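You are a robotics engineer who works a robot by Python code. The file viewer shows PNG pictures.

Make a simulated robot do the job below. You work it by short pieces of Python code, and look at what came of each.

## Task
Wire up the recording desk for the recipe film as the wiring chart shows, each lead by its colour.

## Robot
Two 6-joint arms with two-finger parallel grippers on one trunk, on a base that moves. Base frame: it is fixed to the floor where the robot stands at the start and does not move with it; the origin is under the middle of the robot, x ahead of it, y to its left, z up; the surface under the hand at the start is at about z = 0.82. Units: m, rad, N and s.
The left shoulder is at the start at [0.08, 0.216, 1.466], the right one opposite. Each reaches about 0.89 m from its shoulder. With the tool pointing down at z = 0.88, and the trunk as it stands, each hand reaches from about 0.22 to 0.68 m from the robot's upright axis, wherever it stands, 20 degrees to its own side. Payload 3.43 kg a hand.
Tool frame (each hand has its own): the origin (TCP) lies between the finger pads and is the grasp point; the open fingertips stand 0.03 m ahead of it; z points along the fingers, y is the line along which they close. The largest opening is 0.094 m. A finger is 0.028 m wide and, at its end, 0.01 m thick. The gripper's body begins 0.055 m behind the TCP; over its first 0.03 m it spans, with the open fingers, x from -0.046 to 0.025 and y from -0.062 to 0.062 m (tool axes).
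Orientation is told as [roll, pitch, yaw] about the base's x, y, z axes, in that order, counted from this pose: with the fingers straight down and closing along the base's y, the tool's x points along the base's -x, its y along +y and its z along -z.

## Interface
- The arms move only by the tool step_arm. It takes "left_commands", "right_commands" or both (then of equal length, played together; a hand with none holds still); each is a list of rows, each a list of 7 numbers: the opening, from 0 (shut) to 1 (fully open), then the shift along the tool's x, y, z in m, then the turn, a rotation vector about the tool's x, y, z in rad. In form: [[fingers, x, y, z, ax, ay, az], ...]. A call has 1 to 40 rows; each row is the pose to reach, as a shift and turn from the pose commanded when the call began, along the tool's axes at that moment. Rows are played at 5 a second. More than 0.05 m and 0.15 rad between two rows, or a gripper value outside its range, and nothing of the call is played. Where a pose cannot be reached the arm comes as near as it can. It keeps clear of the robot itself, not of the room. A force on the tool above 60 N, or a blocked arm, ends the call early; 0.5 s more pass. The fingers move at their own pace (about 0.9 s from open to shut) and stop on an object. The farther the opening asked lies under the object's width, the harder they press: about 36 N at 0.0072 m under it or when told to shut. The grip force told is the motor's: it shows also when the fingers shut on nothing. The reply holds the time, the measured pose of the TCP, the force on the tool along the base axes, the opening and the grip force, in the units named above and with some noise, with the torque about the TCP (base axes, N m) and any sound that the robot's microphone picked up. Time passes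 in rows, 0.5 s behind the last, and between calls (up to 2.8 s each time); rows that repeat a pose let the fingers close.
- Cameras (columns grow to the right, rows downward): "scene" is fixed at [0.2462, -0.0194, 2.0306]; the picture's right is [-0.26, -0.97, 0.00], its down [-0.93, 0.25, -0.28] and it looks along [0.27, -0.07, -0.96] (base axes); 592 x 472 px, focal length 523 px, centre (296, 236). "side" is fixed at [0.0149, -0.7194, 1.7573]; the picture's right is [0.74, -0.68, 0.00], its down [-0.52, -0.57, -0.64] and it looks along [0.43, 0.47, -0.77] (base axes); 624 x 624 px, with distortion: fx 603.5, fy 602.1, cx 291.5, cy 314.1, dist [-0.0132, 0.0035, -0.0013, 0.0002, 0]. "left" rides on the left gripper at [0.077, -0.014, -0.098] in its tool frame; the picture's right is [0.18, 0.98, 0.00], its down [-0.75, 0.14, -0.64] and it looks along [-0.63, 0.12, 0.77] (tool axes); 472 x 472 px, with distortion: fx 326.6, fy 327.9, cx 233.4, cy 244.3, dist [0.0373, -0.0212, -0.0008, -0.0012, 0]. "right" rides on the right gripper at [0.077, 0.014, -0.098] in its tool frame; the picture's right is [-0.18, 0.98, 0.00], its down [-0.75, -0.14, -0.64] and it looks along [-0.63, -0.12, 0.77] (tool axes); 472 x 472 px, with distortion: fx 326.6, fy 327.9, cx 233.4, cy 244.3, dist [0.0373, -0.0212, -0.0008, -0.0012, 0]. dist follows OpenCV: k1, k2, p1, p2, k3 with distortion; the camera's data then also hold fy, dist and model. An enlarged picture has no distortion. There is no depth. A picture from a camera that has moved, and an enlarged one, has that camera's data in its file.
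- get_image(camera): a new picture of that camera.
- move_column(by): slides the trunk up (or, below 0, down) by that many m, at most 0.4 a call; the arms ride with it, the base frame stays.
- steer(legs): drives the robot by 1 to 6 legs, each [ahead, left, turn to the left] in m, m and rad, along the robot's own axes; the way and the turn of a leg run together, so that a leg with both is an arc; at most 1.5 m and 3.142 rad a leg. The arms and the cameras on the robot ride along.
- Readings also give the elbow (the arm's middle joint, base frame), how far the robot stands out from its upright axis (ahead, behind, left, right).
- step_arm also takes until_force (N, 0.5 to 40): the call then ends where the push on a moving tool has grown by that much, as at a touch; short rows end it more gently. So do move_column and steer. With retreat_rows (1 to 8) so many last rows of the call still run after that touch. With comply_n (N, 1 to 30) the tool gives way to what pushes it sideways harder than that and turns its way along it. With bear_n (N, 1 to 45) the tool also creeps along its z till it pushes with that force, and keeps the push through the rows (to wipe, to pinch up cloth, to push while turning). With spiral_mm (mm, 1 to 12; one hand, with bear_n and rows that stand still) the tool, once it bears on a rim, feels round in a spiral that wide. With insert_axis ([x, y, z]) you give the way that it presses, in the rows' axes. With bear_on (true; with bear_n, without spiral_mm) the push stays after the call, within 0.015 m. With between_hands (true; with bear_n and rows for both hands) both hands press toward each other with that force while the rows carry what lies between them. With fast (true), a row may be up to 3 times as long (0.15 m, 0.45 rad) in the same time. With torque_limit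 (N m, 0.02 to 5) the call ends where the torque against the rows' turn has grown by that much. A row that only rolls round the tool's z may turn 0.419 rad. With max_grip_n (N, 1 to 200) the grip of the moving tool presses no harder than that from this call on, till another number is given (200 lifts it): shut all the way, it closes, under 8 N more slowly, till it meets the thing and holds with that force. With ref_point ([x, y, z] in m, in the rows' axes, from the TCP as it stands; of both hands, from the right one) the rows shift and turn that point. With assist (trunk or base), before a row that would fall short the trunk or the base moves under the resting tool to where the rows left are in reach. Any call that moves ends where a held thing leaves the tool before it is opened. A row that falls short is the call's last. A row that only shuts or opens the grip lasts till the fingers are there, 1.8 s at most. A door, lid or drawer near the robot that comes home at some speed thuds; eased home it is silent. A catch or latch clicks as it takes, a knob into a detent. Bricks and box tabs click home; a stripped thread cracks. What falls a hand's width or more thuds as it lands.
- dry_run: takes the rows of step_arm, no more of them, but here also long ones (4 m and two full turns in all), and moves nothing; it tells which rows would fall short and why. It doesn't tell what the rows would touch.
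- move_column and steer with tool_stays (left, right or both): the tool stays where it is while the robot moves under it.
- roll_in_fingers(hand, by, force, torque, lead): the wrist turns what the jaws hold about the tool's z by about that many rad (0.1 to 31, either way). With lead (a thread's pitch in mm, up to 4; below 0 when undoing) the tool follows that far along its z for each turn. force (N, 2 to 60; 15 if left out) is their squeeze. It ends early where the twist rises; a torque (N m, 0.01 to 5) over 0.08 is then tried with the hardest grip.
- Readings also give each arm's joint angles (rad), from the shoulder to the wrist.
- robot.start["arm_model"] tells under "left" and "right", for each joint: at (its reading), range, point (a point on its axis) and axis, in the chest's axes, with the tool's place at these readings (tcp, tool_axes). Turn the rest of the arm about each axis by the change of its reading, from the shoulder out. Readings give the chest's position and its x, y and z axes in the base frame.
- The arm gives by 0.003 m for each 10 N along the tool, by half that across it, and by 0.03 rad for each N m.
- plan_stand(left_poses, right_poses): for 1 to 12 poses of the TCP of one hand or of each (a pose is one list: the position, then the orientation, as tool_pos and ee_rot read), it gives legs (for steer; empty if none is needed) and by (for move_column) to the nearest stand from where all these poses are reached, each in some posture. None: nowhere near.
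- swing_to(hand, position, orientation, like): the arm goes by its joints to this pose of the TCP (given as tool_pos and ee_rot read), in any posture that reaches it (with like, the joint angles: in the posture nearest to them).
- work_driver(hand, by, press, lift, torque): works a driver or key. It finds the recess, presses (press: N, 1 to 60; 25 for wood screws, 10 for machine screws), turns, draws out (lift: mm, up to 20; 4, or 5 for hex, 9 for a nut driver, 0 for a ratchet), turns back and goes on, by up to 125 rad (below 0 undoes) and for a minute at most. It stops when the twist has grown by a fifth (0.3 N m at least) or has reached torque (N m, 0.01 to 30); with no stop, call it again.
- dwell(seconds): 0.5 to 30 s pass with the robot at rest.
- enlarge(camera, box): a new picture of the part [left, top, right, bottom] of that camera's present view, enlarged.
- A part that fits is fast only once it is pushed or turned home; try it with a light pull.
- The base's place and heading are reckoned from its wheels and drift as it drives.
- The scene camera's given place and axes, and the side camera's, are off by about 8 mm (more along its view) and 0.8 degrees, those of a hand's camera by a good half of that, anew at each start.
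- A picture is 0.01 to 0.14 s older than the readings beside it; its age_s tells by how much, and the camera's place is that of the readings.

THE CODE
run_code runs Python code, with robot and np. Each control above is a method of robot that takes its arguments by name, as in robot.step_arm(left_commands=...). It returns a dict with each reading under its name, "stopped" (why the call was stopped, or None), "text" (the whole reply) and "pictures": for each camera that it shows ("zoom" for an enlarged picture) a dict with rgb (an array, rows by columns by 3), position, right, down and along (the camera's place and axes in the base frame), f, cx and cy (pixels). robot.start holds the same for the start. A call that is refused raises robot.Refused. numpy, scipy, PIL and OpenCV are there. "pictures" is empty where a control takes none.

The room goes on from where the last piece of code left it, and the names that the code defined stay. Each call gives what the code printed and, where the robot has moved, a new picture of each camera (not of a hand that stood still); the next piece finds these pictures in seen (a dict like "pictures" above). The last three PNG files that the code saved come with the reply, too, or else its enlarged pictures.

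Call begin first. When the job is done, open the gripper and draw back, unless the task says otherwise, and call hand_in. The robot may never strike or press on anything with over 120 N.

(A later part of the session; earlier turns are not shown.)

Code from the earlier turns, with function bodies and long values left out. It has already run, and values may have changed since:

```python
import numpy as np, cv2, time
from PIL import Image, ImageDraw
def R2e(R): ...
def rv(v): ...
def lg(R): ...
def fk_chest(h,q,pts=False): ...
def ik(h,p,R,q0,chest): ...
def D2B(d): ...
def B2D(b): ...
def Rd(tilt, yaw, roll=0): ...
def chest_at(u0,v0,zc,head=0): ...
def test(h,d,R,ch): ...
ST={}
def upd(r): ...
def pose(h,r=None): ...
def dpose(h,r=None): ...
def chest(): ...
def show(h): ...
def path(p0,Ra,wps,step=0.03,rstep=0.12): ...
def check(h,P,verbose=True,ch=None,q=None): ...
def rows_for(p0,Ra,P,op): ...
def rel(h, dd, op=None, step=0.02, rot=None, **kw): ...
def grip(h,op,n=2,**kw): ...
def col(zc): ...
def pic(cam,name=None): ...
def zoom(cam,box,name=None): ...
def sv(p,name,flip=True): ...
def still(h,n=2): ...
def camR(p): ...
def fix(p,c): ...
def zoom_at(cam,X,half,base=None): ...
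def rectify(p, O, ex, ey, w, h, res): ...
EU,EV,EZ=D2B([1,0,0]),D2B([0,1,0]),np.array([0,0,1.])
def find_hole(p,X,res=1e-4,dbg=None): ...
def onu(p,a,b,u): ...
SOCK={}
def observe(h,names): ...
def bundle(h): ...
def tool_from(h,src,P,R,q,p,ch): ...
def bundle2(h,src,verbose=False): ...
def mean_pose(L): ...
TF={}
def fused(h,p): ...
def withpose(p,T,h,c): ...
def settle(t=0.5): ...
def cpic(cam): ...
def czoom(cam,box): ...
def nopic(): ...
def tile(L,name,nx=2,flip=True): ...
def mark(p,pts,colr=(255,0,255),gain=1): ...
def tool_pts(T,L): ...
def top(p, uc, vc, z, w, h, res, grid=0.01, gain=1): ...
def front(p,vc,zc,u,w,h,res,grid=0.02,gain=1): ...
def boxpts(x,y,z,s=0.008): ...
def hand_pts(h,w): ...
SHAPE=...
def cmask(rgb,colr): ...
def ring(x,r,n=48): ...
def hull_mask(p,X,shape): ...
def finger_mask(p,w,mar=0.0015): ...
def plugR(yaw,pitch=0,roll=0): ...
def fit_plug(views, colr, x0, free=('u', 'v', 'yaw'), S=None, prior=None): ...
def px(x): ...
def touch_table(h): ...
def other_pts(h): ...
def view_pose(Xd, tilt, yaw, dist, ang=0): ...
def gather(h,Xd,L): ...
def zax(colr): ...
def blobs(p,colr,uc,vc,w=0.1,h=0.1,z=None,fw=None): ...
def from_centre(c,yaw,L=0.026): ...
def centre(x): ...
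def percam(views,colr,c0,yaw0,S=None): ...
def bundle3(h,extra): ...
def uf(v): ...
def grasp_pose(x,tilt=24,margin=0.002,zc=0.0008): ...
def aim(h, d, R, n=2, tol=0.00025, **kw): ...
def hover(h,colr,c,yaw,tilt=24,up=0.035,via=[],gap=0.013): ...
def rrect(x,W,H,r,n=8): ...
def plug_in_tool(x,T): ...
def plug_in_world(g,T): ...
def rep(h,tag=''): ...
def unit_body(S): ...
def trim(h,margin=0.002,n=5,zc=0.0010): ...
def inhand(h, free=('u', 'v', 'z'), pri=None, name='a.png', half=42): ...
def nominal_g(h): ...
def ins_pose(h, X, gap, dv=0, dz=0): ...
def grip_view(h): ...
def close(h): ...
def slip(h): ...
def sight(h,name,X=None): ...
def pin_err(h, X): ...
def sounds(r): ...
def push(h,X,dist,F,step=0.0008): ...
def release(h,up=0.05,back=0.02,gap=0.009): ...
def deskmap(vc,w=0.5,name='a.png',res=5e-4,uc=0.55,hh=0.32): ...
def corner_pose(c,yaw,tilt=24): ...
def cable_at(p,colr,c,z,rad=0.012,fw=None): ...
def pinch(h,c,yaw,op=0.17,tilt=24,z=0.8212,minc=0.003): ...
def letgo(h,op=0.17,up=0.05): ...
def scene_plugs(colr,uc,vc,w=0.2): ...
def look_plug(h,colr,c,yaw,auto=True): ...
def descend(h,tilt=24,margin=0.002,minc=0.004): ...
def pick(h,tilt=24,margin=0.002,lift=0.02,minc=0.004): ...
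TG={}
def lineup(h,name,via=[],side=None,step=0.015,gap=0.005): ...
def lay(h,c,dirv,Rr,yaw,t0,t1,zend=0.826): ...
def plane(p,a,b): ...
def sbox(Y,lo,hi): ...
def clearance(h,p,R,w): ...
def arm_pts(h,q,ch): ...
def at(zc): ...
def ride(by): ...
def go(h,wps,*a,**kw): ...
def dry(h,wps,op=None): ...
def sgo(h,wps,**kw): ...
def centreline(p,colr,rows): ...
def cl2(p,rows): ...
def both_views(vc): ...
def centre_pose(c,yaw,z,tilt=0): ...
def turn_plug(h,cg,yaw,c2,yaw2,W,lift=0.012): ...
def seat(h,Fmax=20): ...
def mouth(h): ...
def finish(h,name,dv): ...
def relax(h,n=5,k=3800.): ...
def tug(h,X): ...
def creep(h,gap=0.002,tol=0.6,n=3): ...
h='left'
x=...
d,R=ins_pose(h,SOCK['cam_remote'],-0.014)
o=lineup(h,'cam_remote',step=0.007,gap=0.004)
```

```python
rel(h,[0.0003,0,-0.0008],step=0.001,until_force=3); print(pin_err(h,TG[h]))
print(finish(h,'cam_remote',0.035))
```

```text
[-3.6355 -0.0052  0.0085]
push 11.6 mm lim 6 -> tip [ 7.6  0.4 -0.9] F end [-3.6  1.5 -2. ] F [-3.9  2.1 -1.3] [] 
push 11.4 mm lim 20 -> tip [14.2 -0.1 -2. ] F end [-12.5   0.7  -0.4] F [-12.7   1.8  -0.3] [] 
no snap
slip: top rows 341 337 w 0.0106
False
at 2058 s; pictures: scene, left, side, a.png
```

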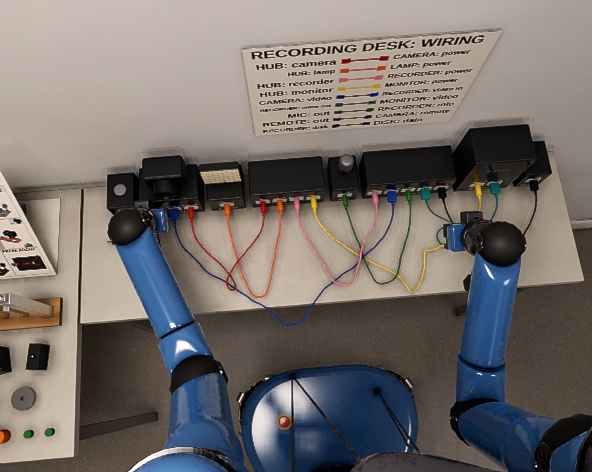

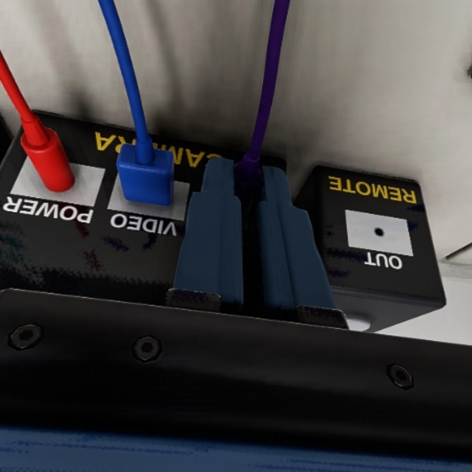

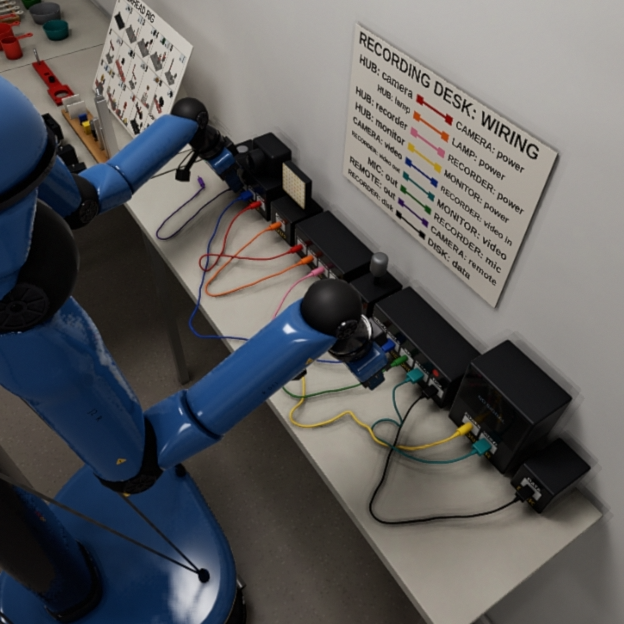

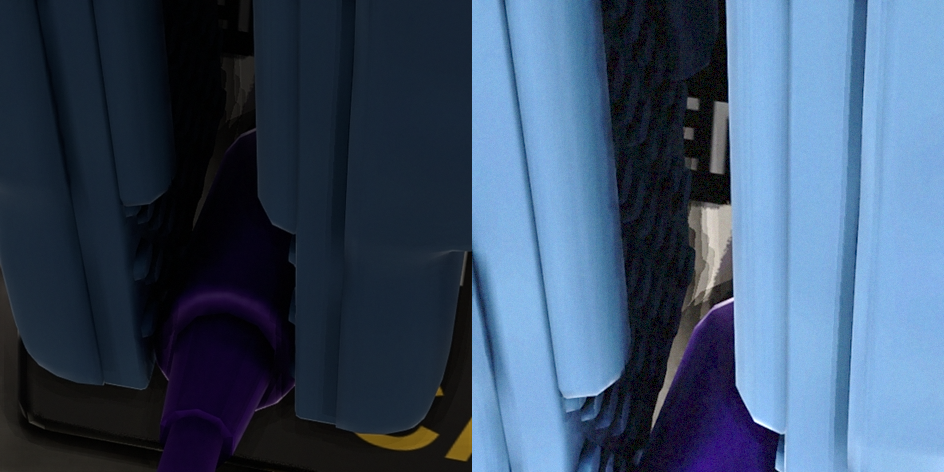

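```python
z=zoom_at('side',TG[h]-EU*0.012,60); sv(z,'a.png',False)
z=zoom_at('side',TG[h]+EZ*0.06-EU*0.01,200); sv(z,'b.png',False)
settle(); print(pin_err(h,TG[h]),B2D(ST[h+'_mean force']),ST.get(h+'_ft_torque')); print(clearance(h,TF[h][0],TF[h][1],ST[h+'_width'])[:4]); print(ST['last']['text'] if 'last' in ST else list(ST))
```

```text
[14.2556 -0.1012 -2.054 ] [-12.3856   1.8049  -0.07  ] None
[(0.0016, 'finger', 'camera'), (0.0016, 'finger', 'lens'), (0.0061, 'body', 'lens'), (0.0247, 'finger', 'remote')]
['stopped', 'time', 'left_tool_pos', 'left_ee_rot', 'left_ft_force', 'left_moment', 'left_width', 'left_gripper_force', 'left_joint angles', 'left_elbow', 'right_tool_pos', 'right_ee_rot', 'right_ft_force', 'right_moment', 'right_width', 'right_gripper_force', 'right_joint angles', 'right_elbow', 'trunk travel left (down, up)', 'robot x, y, heading', 'stands out', 'chest position', 'chest axes', "left joints allow a turn about the tool's z of", "right joints allow a turn about the tool's z of", 'left_mean force', 'right_mean force', 'stopped in row 21 (right hand)', 'stopped in row 12 (right hand)', 'heard', 'stopped in row 12 (left hand)', 'left hand out of reach, approached as far as the arm can', 'right hand out of reach, approached as far as the arm can', 'stopped in row 14 (left hand)', 'stopped in row 11 (right hand)', 'stopped in row 7 (right hand)', 'stopped in row 10 (right hand)', 'stopped in row 13 (right hand)', 'stopped in row 15 (left hand)', 'stopped in row 15 (right hand)', 'stopped in row 14 (right hand)', 'stopped in row 13 (left hand)']
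at 2059 s; pictures: scene, side, a.png, b.png
```

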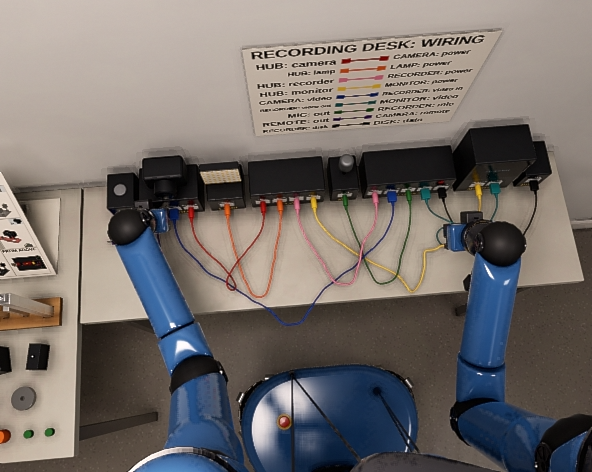

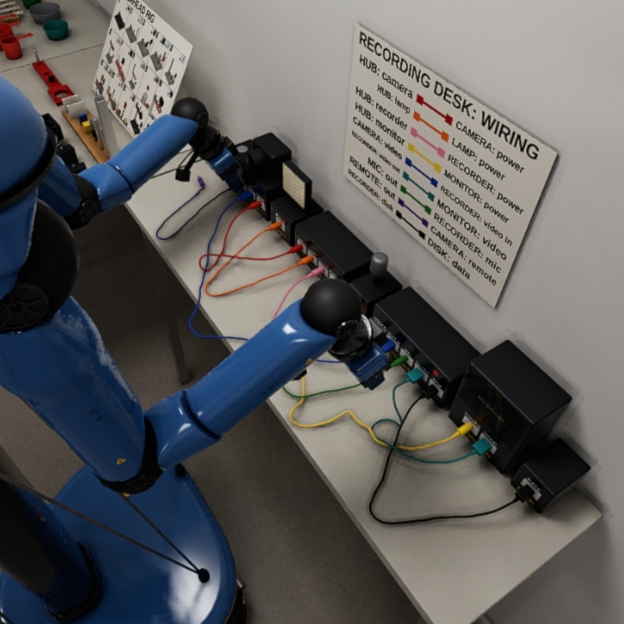

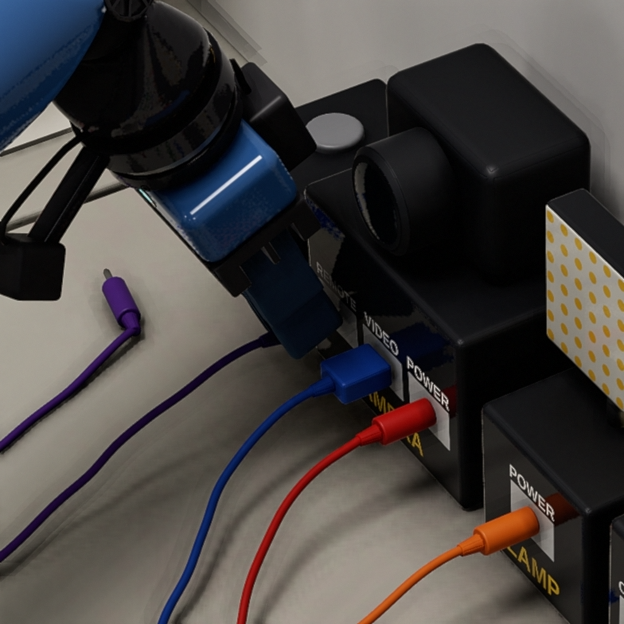

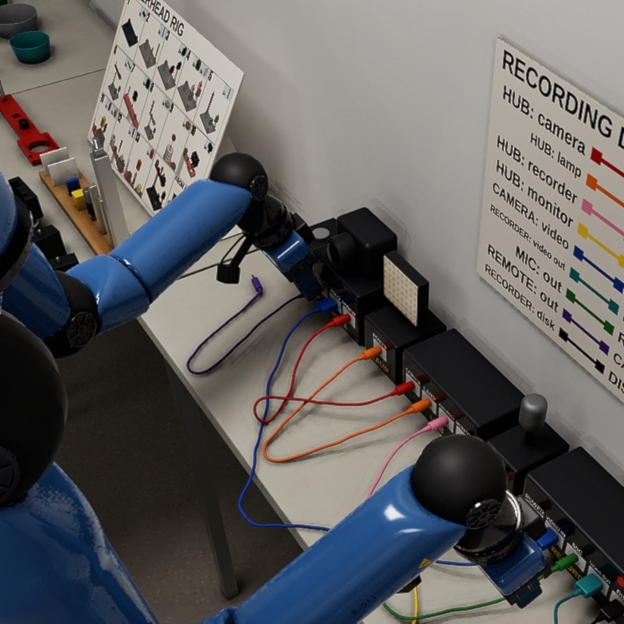

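```python
print('M',B2D(ST['left_moment']))
r=rel(h,[-0.002,0,0.0013],step=0.0008); print(sounds(r),pin_err(h,TG[h]),B2D(ST[h+'_mean force']),B2D(ST['left_moment']))
e,r=push(h,TG[h],0.004,14); print('M',B2D(ST['left_moment'])); tile([slip(h)[1],mouth(h)],'a.png')
```

```text
M [0.0614 0.3457 0.06  ]
[] [14.6079  0.7783 -2.1844] [-8.168  0.674 -2.61 ] [0.0323 0.2797 0.01  ]
push 4.0 mm lim 14 -> tip [16.8  0.6 -1. ] F end [-11.3   2.   -1.9] F [-11.3   1.4  -1.8] ['heard: snap'] 
M [0.022  0.3388 0.09  ]
slip: top rows 341 330 w 0.0106
at 2062 s; pictures: scene, left, side, a.png
```

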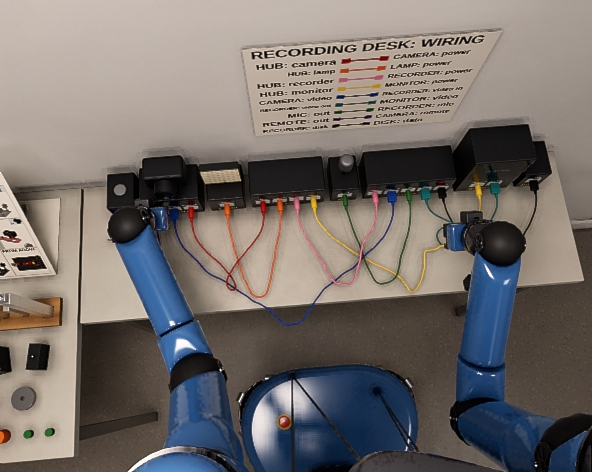

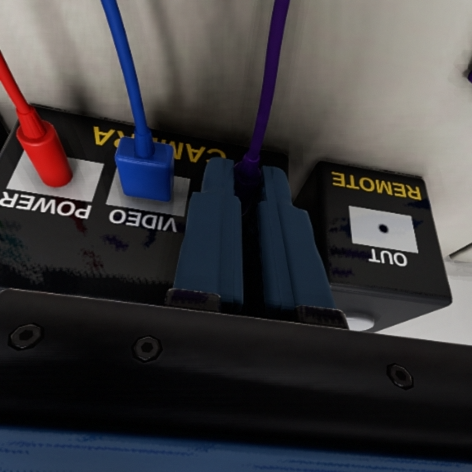

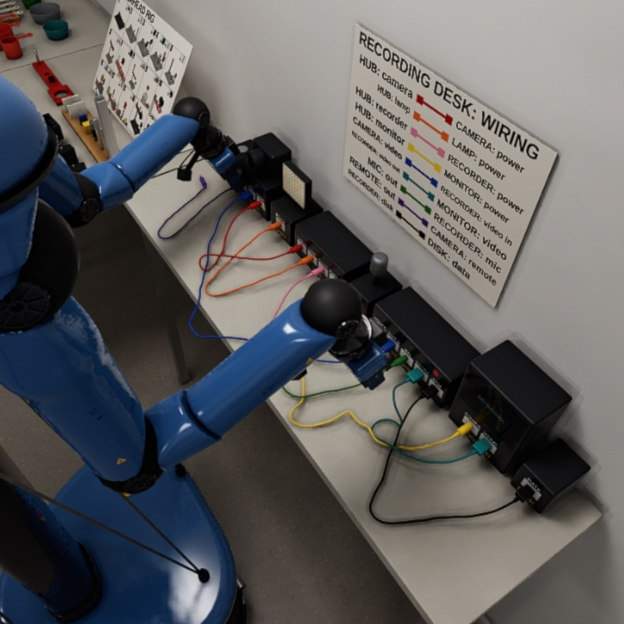

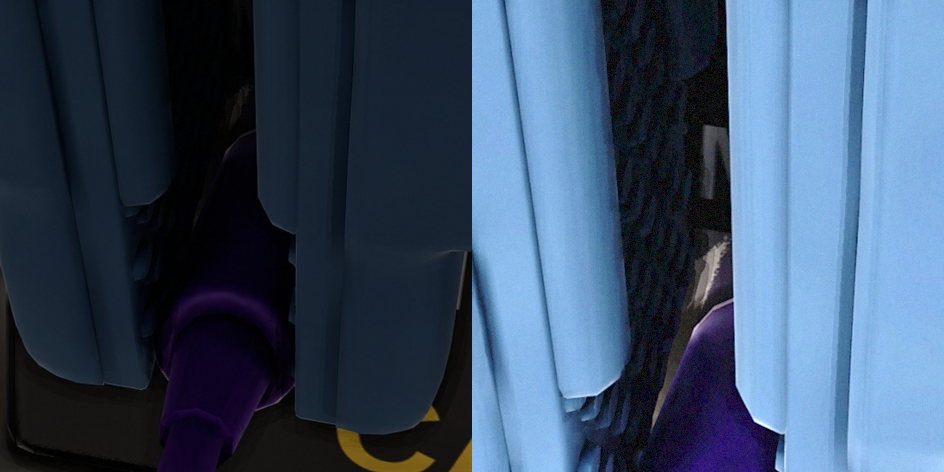

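```python
tug(h,TG[h]); release(h); SOCK['cam_remote']=TG[h]; rel(h,[-0.005,0.035,0.012]); settle(); sv(zoom_at(h,TG[h],55),'a.png')
z=zoom_at('side',TG[h]-EU*0.012,60); sv(z,'b.png',False)
```

```text
relaxed [ 0.6 -0.5 -2.1]
pull: tip 16.7 -> 16.7 F [ 1.7 -0.6 -1.1] []
relaxed [-0.2 -0.6 -1. ] []
released [] 0.0205
at 2077 s; pictures: scene, left, side, a.png, b.png
```

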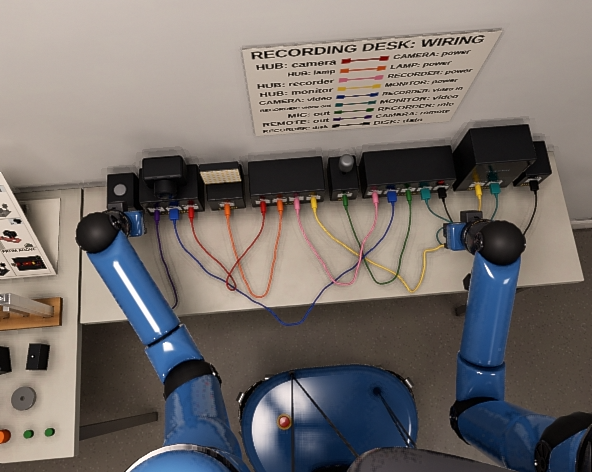

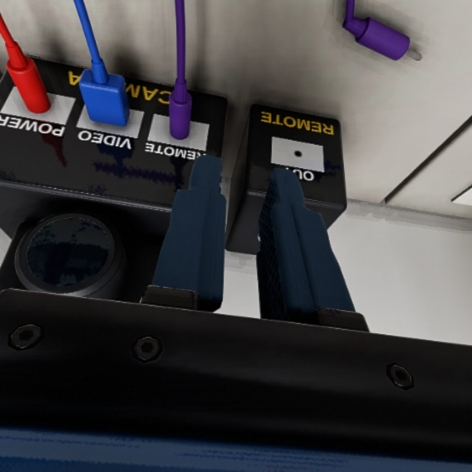

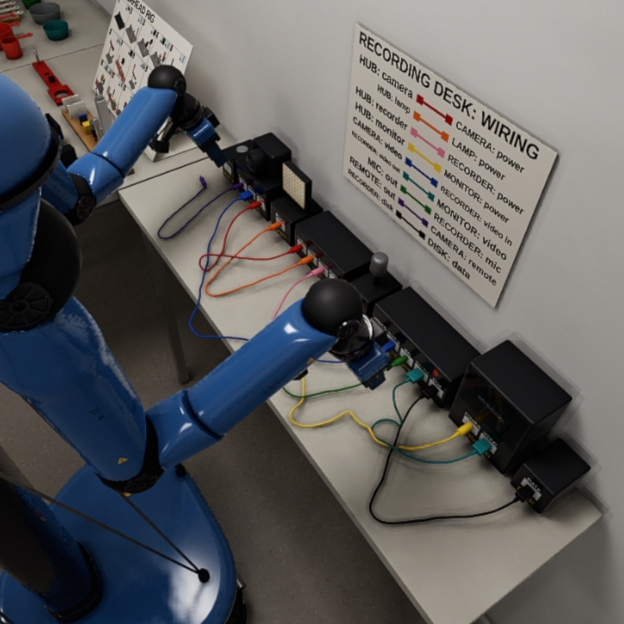

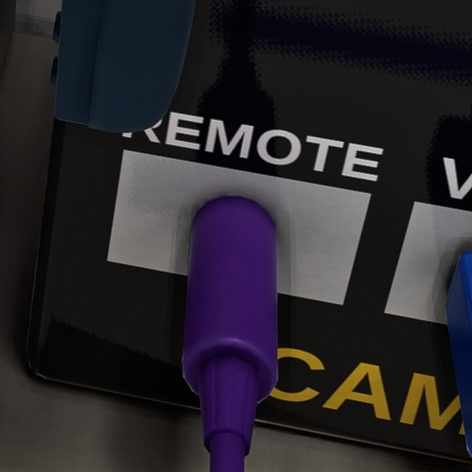

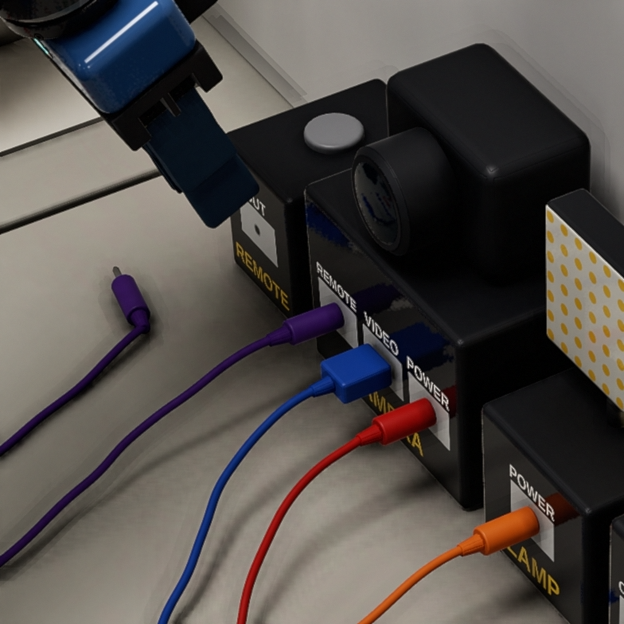

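```python
p=cpic(h); b=blobs(p,'purple',0.60,0.425,0.07,0.07,fw=ST[h+'_width']); print(b)
c0,y0=b[0][1],b[0][2]
x=look_plug(h,'purple',c0,y0 if y0 is not None and 30<y0<130 else 72)
x=hover(h,'purple',centre(x),x['yaw'],tilt=20,via=[(np.array([0.58,0.39,0.95]),Rd(22,45))],gap=0.012); show(h)
d,R=grasp_pose(x,20); print([c for c in clearance(h,D2B(d),R,0.024) if c[1:]!=('finger','table')][:4])
```

```text
[(np.float64(0.00878600758726325), array([0.606 , 0.4185, 0.8258]), np.float64(72.57488917075644))]
purple centre [0.6063 0.4199 0.8258] yaw 79.2 inl 0.97 n 134
purple centre [0.6061 0.4196 0.8258] yaw 79.9 inl 0.97 n 101
left uvz [0.6021 0.4088 0.8885] tilt,yaw,roll [19.8 79.2 -0.3] F(desk) [ 0.3 -0.1 -0.6] w 0.0234 g 0.1 q [ 0.41  0.42  0.    1.23 -0.28 -1.44  0.97] zc 1.4111 stop None
[(0.0158, 'body', 'remote'), (0.0212, 'body', 'camera'), (0.0277, 'finger', 'remote'), (0.0318, 'cam', 'camera')]
at 2080 s; pictures: scene, left, side, a.png
```

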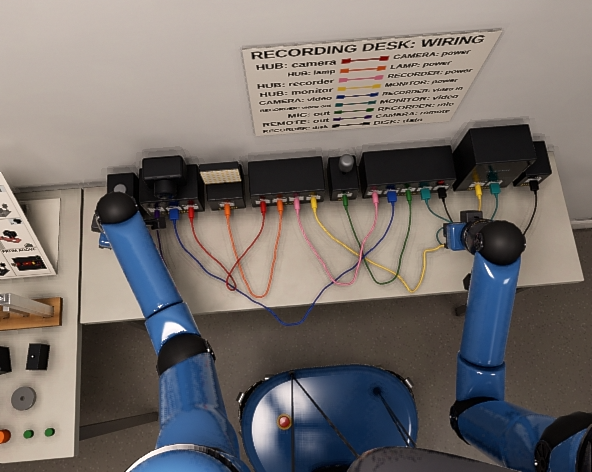

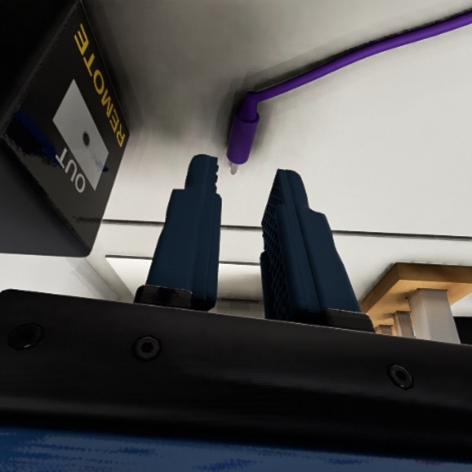

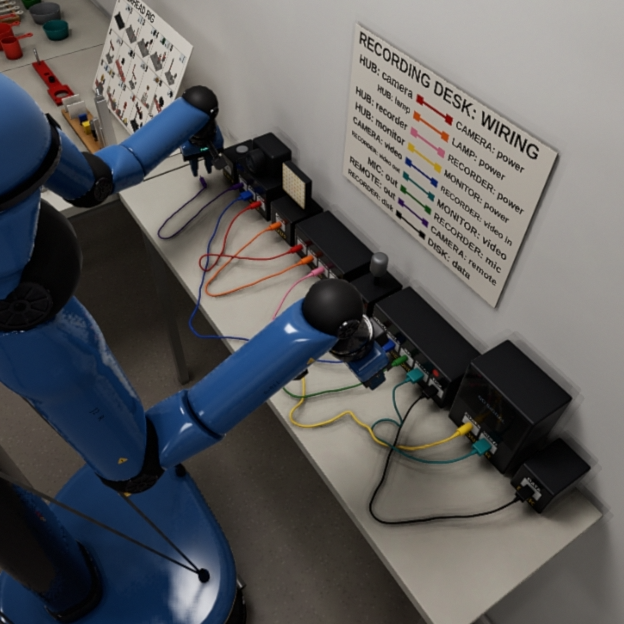

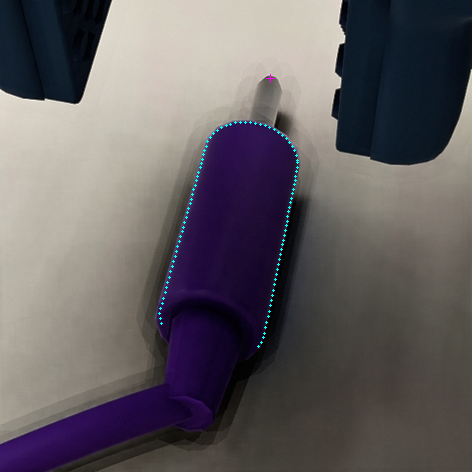

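```python
pick(h,tilt=20,margin=0.003); show(h); A=Image.open('a.png'); A.save('b.png')
d,R=ins_pose(h,SOCK['remote_out'],-0.016); print(clearance(h,D2B(d),R,0.021)[:4])
o=lineup(h,'remote_out',via=[(np.array([0.595,0.41,0.91]),Rd(20,50))],step=0.007,gap=0.004); tile([o[1],mouth(h)],'a.png'); show(h)
```

```text
clear (0.016, 'body', 'remote')
trim along -1.0 lat 0.8 z -0.9 Fz -0.2 inl 0.95 dyaw 0.4
trim along -0.4 lat 0.2 z 0.8 Fz 0.0 inl 0.89 dyaw 0.1
trim along 0.9 lat 0.4 z -1.1 Fz -0.1 inl 0.94 dyaw 0.4
trim along 0.7 lat -0.2 z -0.7 Fz 0.1 inl 0.82 dyaw -0.1
trim along 0.3 lat -0.1 z -0.2 Fz -0.2 inl 0.85 dyaw -0.0
width 0.0106 force 36.0 F [-0.22, 0.35, -0.54]
plug in tool [-0.0153  0.      0.036 ]
slip: top rows 370 370 w 0.0106
left uvz [0.6044 0.406  0.8747] tilt,yaw,roll [20.4 79.6 -0.1] F(desk) [-0.9 -0.1  1.1] w 0.0106 g 35.5 q [ 0.4   0.42  0.    1.17 -0.3  -1.39  1.  ] zc 1.4119 stop None
[(0.0013, 'finger', 'remote'), (0.0244, 'finger', 'camera'), (0.0356, 'finger', 'table'), (0.0378, 'body', 'camera')]
hole [0.     0.1322 0.2513] [0.005  0.0048]
hole [-0.     -0.0127  0.3861] [0.0049 0.0047]
tip [-4.2  0.6 -1. ] F [-0.1  0.1 -0.1]
slip: top rows 370 371 w 0.0106
left uvz [0.6183 0.3935 0.8877] tilt,yaw,roll [20.6  0.9 -0.4] F(desk) [-0.3  0.   1.2] w 0.0106 g 36.2 q [ 0.55  0.38  0.    1.29  0.19 -1.36 -0.55] zc 1.4119 stop None
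at 2109 s; pictures: scene, left, side, b.png, a.png
```

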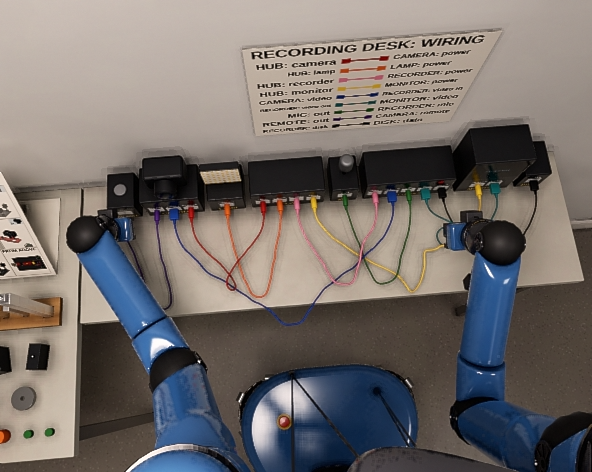

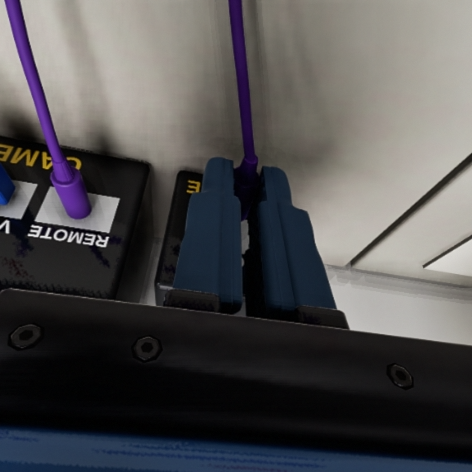

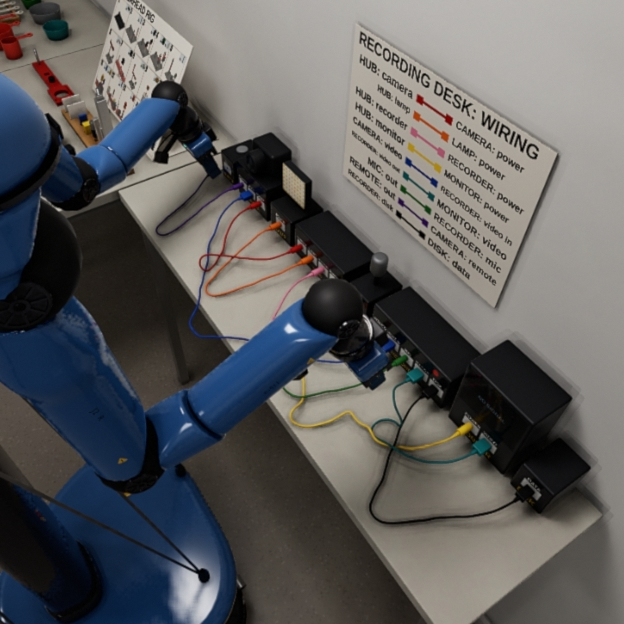

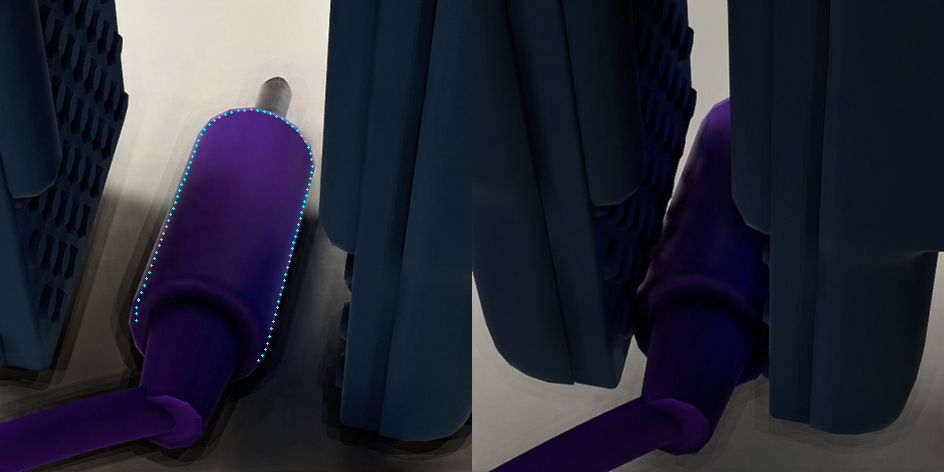

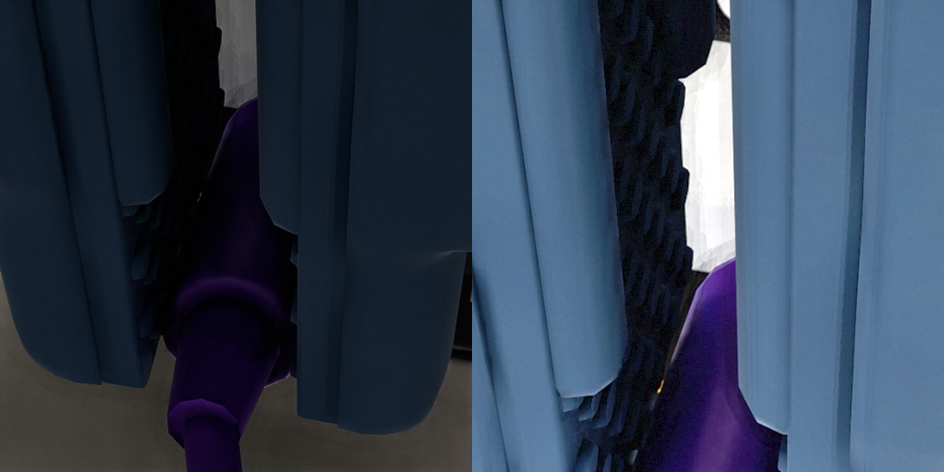

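```python
rel(h,[0.0005,-0.0003,0.0007],step=0.001,until_force=3); print(pin_err(h,TG[h]))
SHAPE['jack']['pin']=0.015
print(finish(h,'remote_out',0.03))
```

```text
[-3.9168  1.2164  0.0326]
push 10.9 mm lim 6 -> tip [ 7.   0.5 -0.9] F end [-3.3 -1.3 -1. ] F [-2.6 -2.  -1.3] [] 
push 13.0 mm lim 20 -> tip [17.7  0.5 -1.2] F end [-9.9 -1.6 -2.5] F [-10.5  -1.3  -0.7] ['heard: snap'] 
relaxed [-1.2  0.2  0.3]
pull: tip 17.9 -> 17.5 F [ 1.9 -0.2 -1.3] []
relaxed [ 0.1 -0.5 -1.1] []
released [] 0.0204
True
at 2131 s; pictures: scene, left, side, a.png
```

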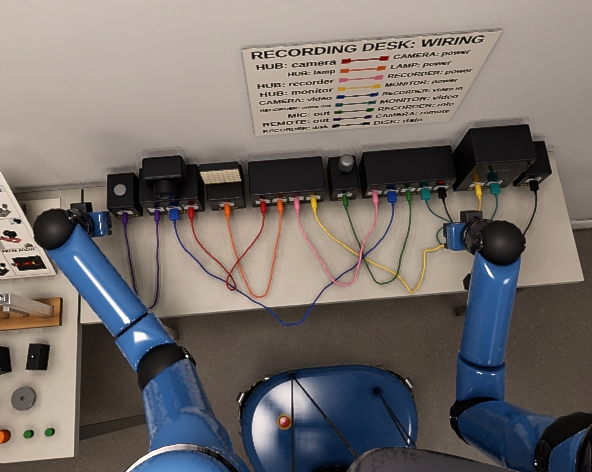

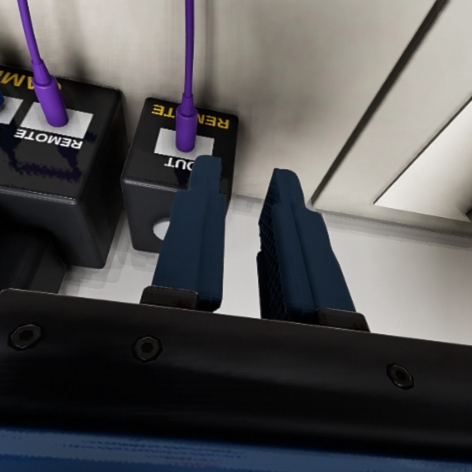

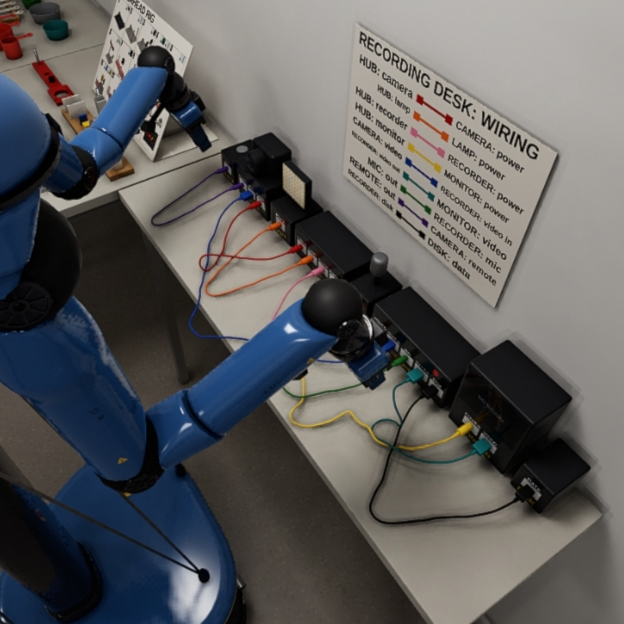

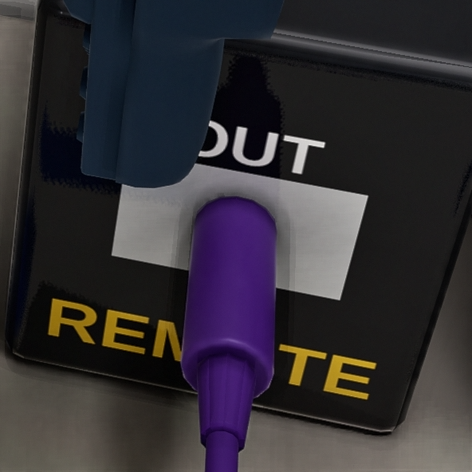

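```python
go('left',[(np.array([0.55,0.41,1.0]),Rd(22,0)),(np.array([0.43,0.36,1.06]),Rd(30,0))])
go('right',[(np.array([0.43,-0.50,1.06]),Rd(30,0))]); settle()
def up(im,k=1.0): return im
S=[]
for v in (0.33,0.05,-0.24,-0.49):
    z=zoom_at('side',D2B([0.655,v,0.862]),110 if v>0 else (135 if v>-0.3 else 150)); a=z['rgb'].astype(float); S.append(np.clip(255*(a/220)**0.8,0,255).astype('u1'))
Image.fromarray(np.vstack([np.hstack(S[:2]),np.hstack(S[2:])])).save('a.png')
z=czoom('scene',[235,15,510,150]); Image.fromarray(z['rgb']).resize((z['rgb'].shape[1]*2,z['rgb'].shape[0]*2),Image.LANCZOS).save('b.png')
im,p=deskmap(-0.08,1.14,'c.png',res=8e-4,uc=0.53,hh=0.38)
```

```text
at 2136 s; pictures: scene, right, left, side, a.png, b.png, c.png
```

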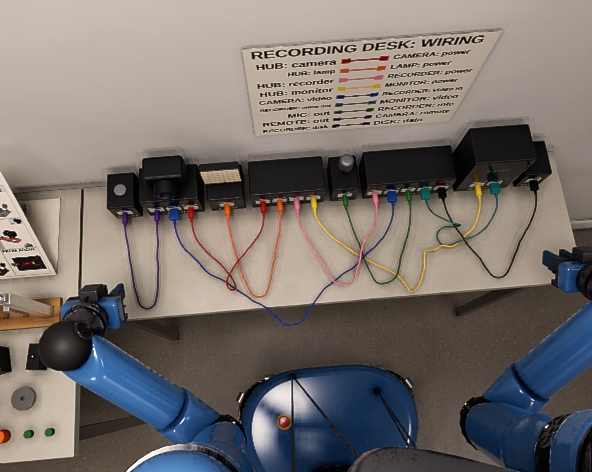

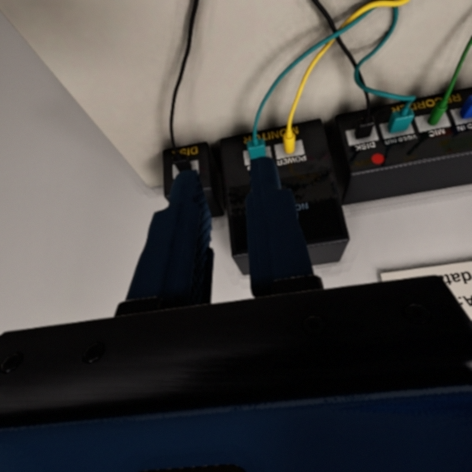

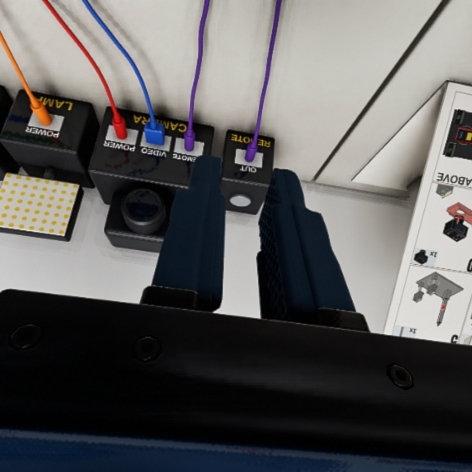

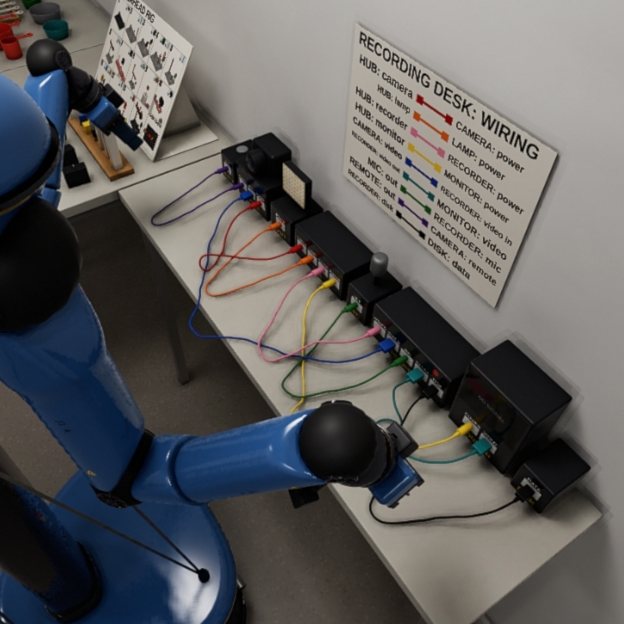

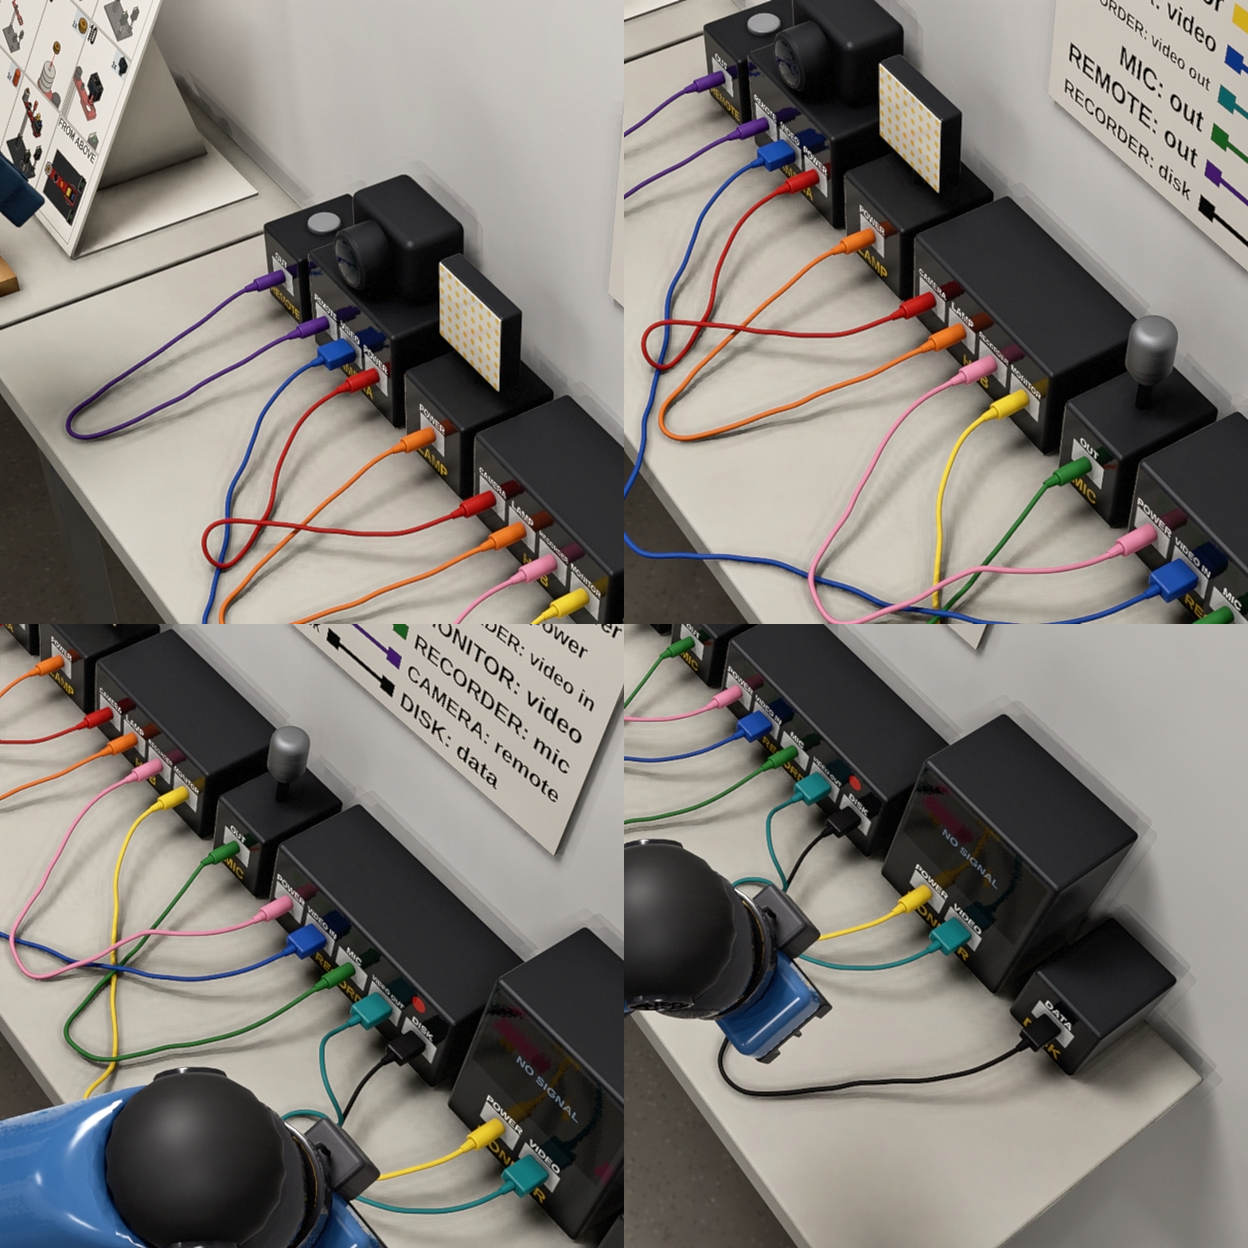

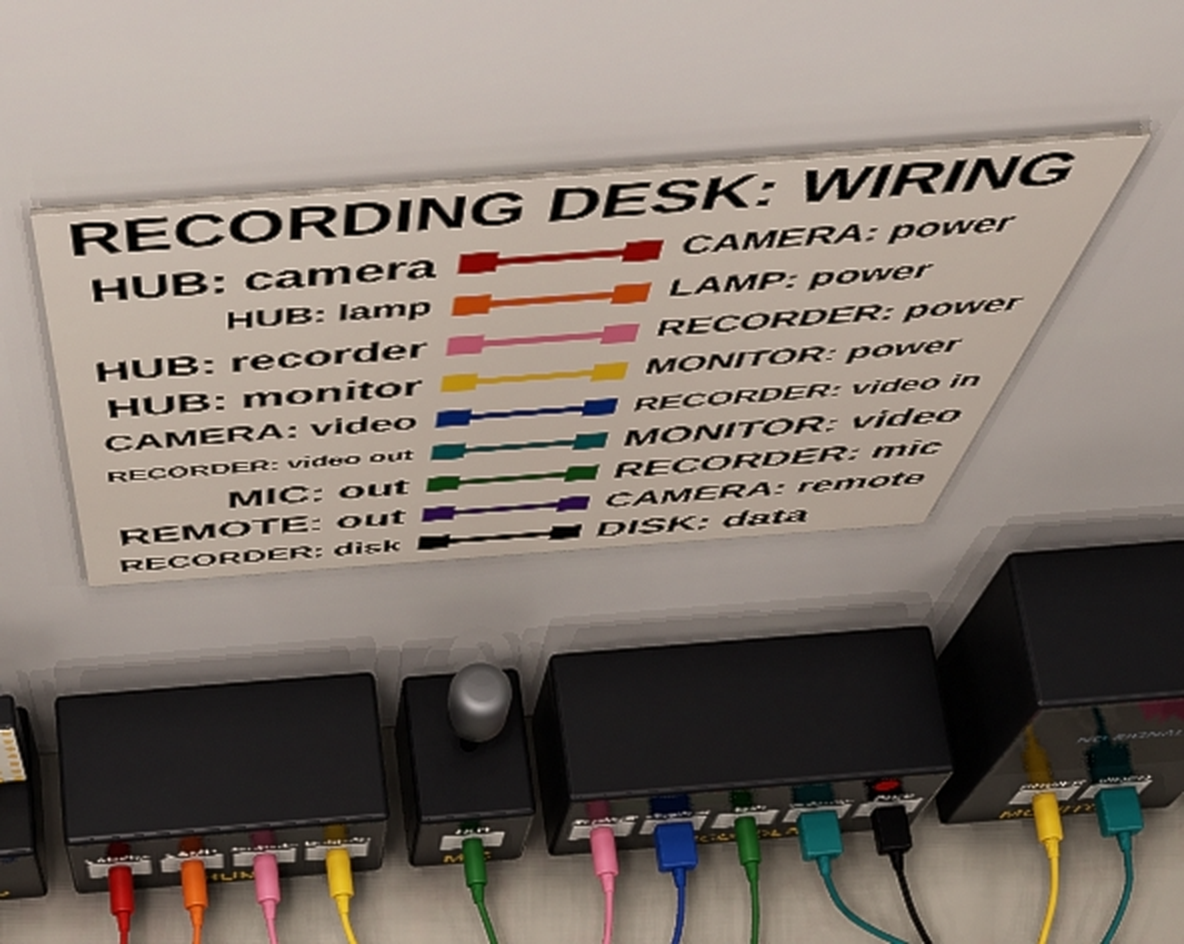

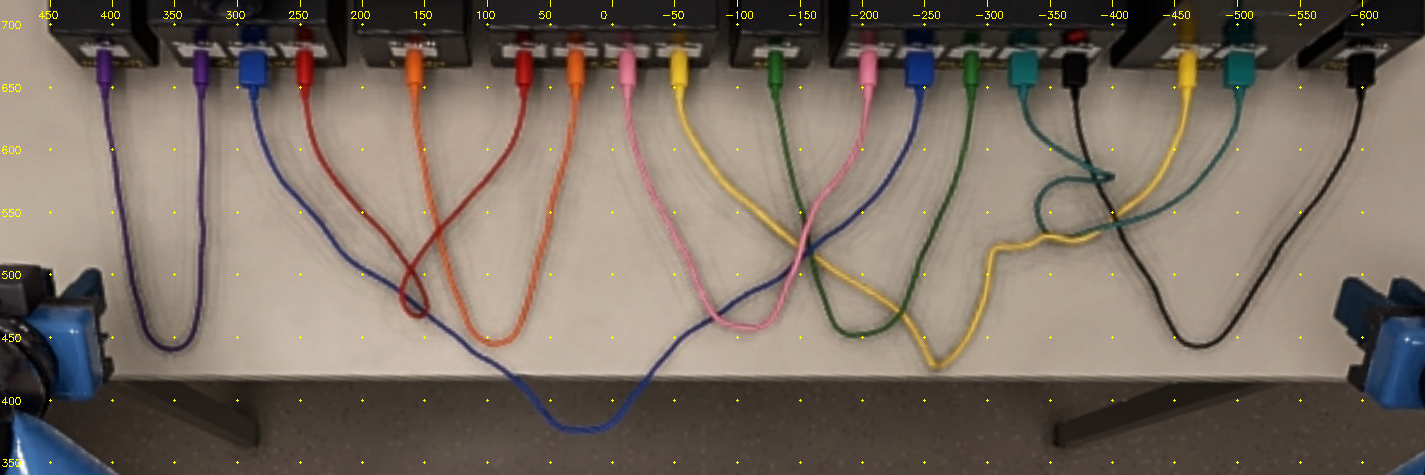

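```python
grip('left',1.0,2); grip('right',1.0,2); r=upd(robot.dwell(seconds=5)); print(sounds(r),ST['left_width'],ST['right_width'])
T=[]
for k,X in sorted(SOCK.items(),key=lambda kv:-B2D(kv[1])[1]):
    z=zoom_at('side',X-EU*0.01,26); a=z['rgb'].astype(float); a=np.clip(255*(a/200)**0.7,0,255).astype('u1')
    a=np.ascontiguousarray(np.array(Image.fromarray(a).resize((240,240),Image.LANCZOS))); cv2.putText(a,k,(4,16),cv2.FONT_HERSHEY_SIMPLEX,0.5,(0,255,255),1); T.append(a)
print(len(T))
Image.fromarray(np.vstack([np.hstack(T[i:i+6]) for i in range(0,18,6)])).save('a.png')
```

```text
[] 0.094 0.094
18
at 2144 s; pictures: scene, right, left, side, a.png
```

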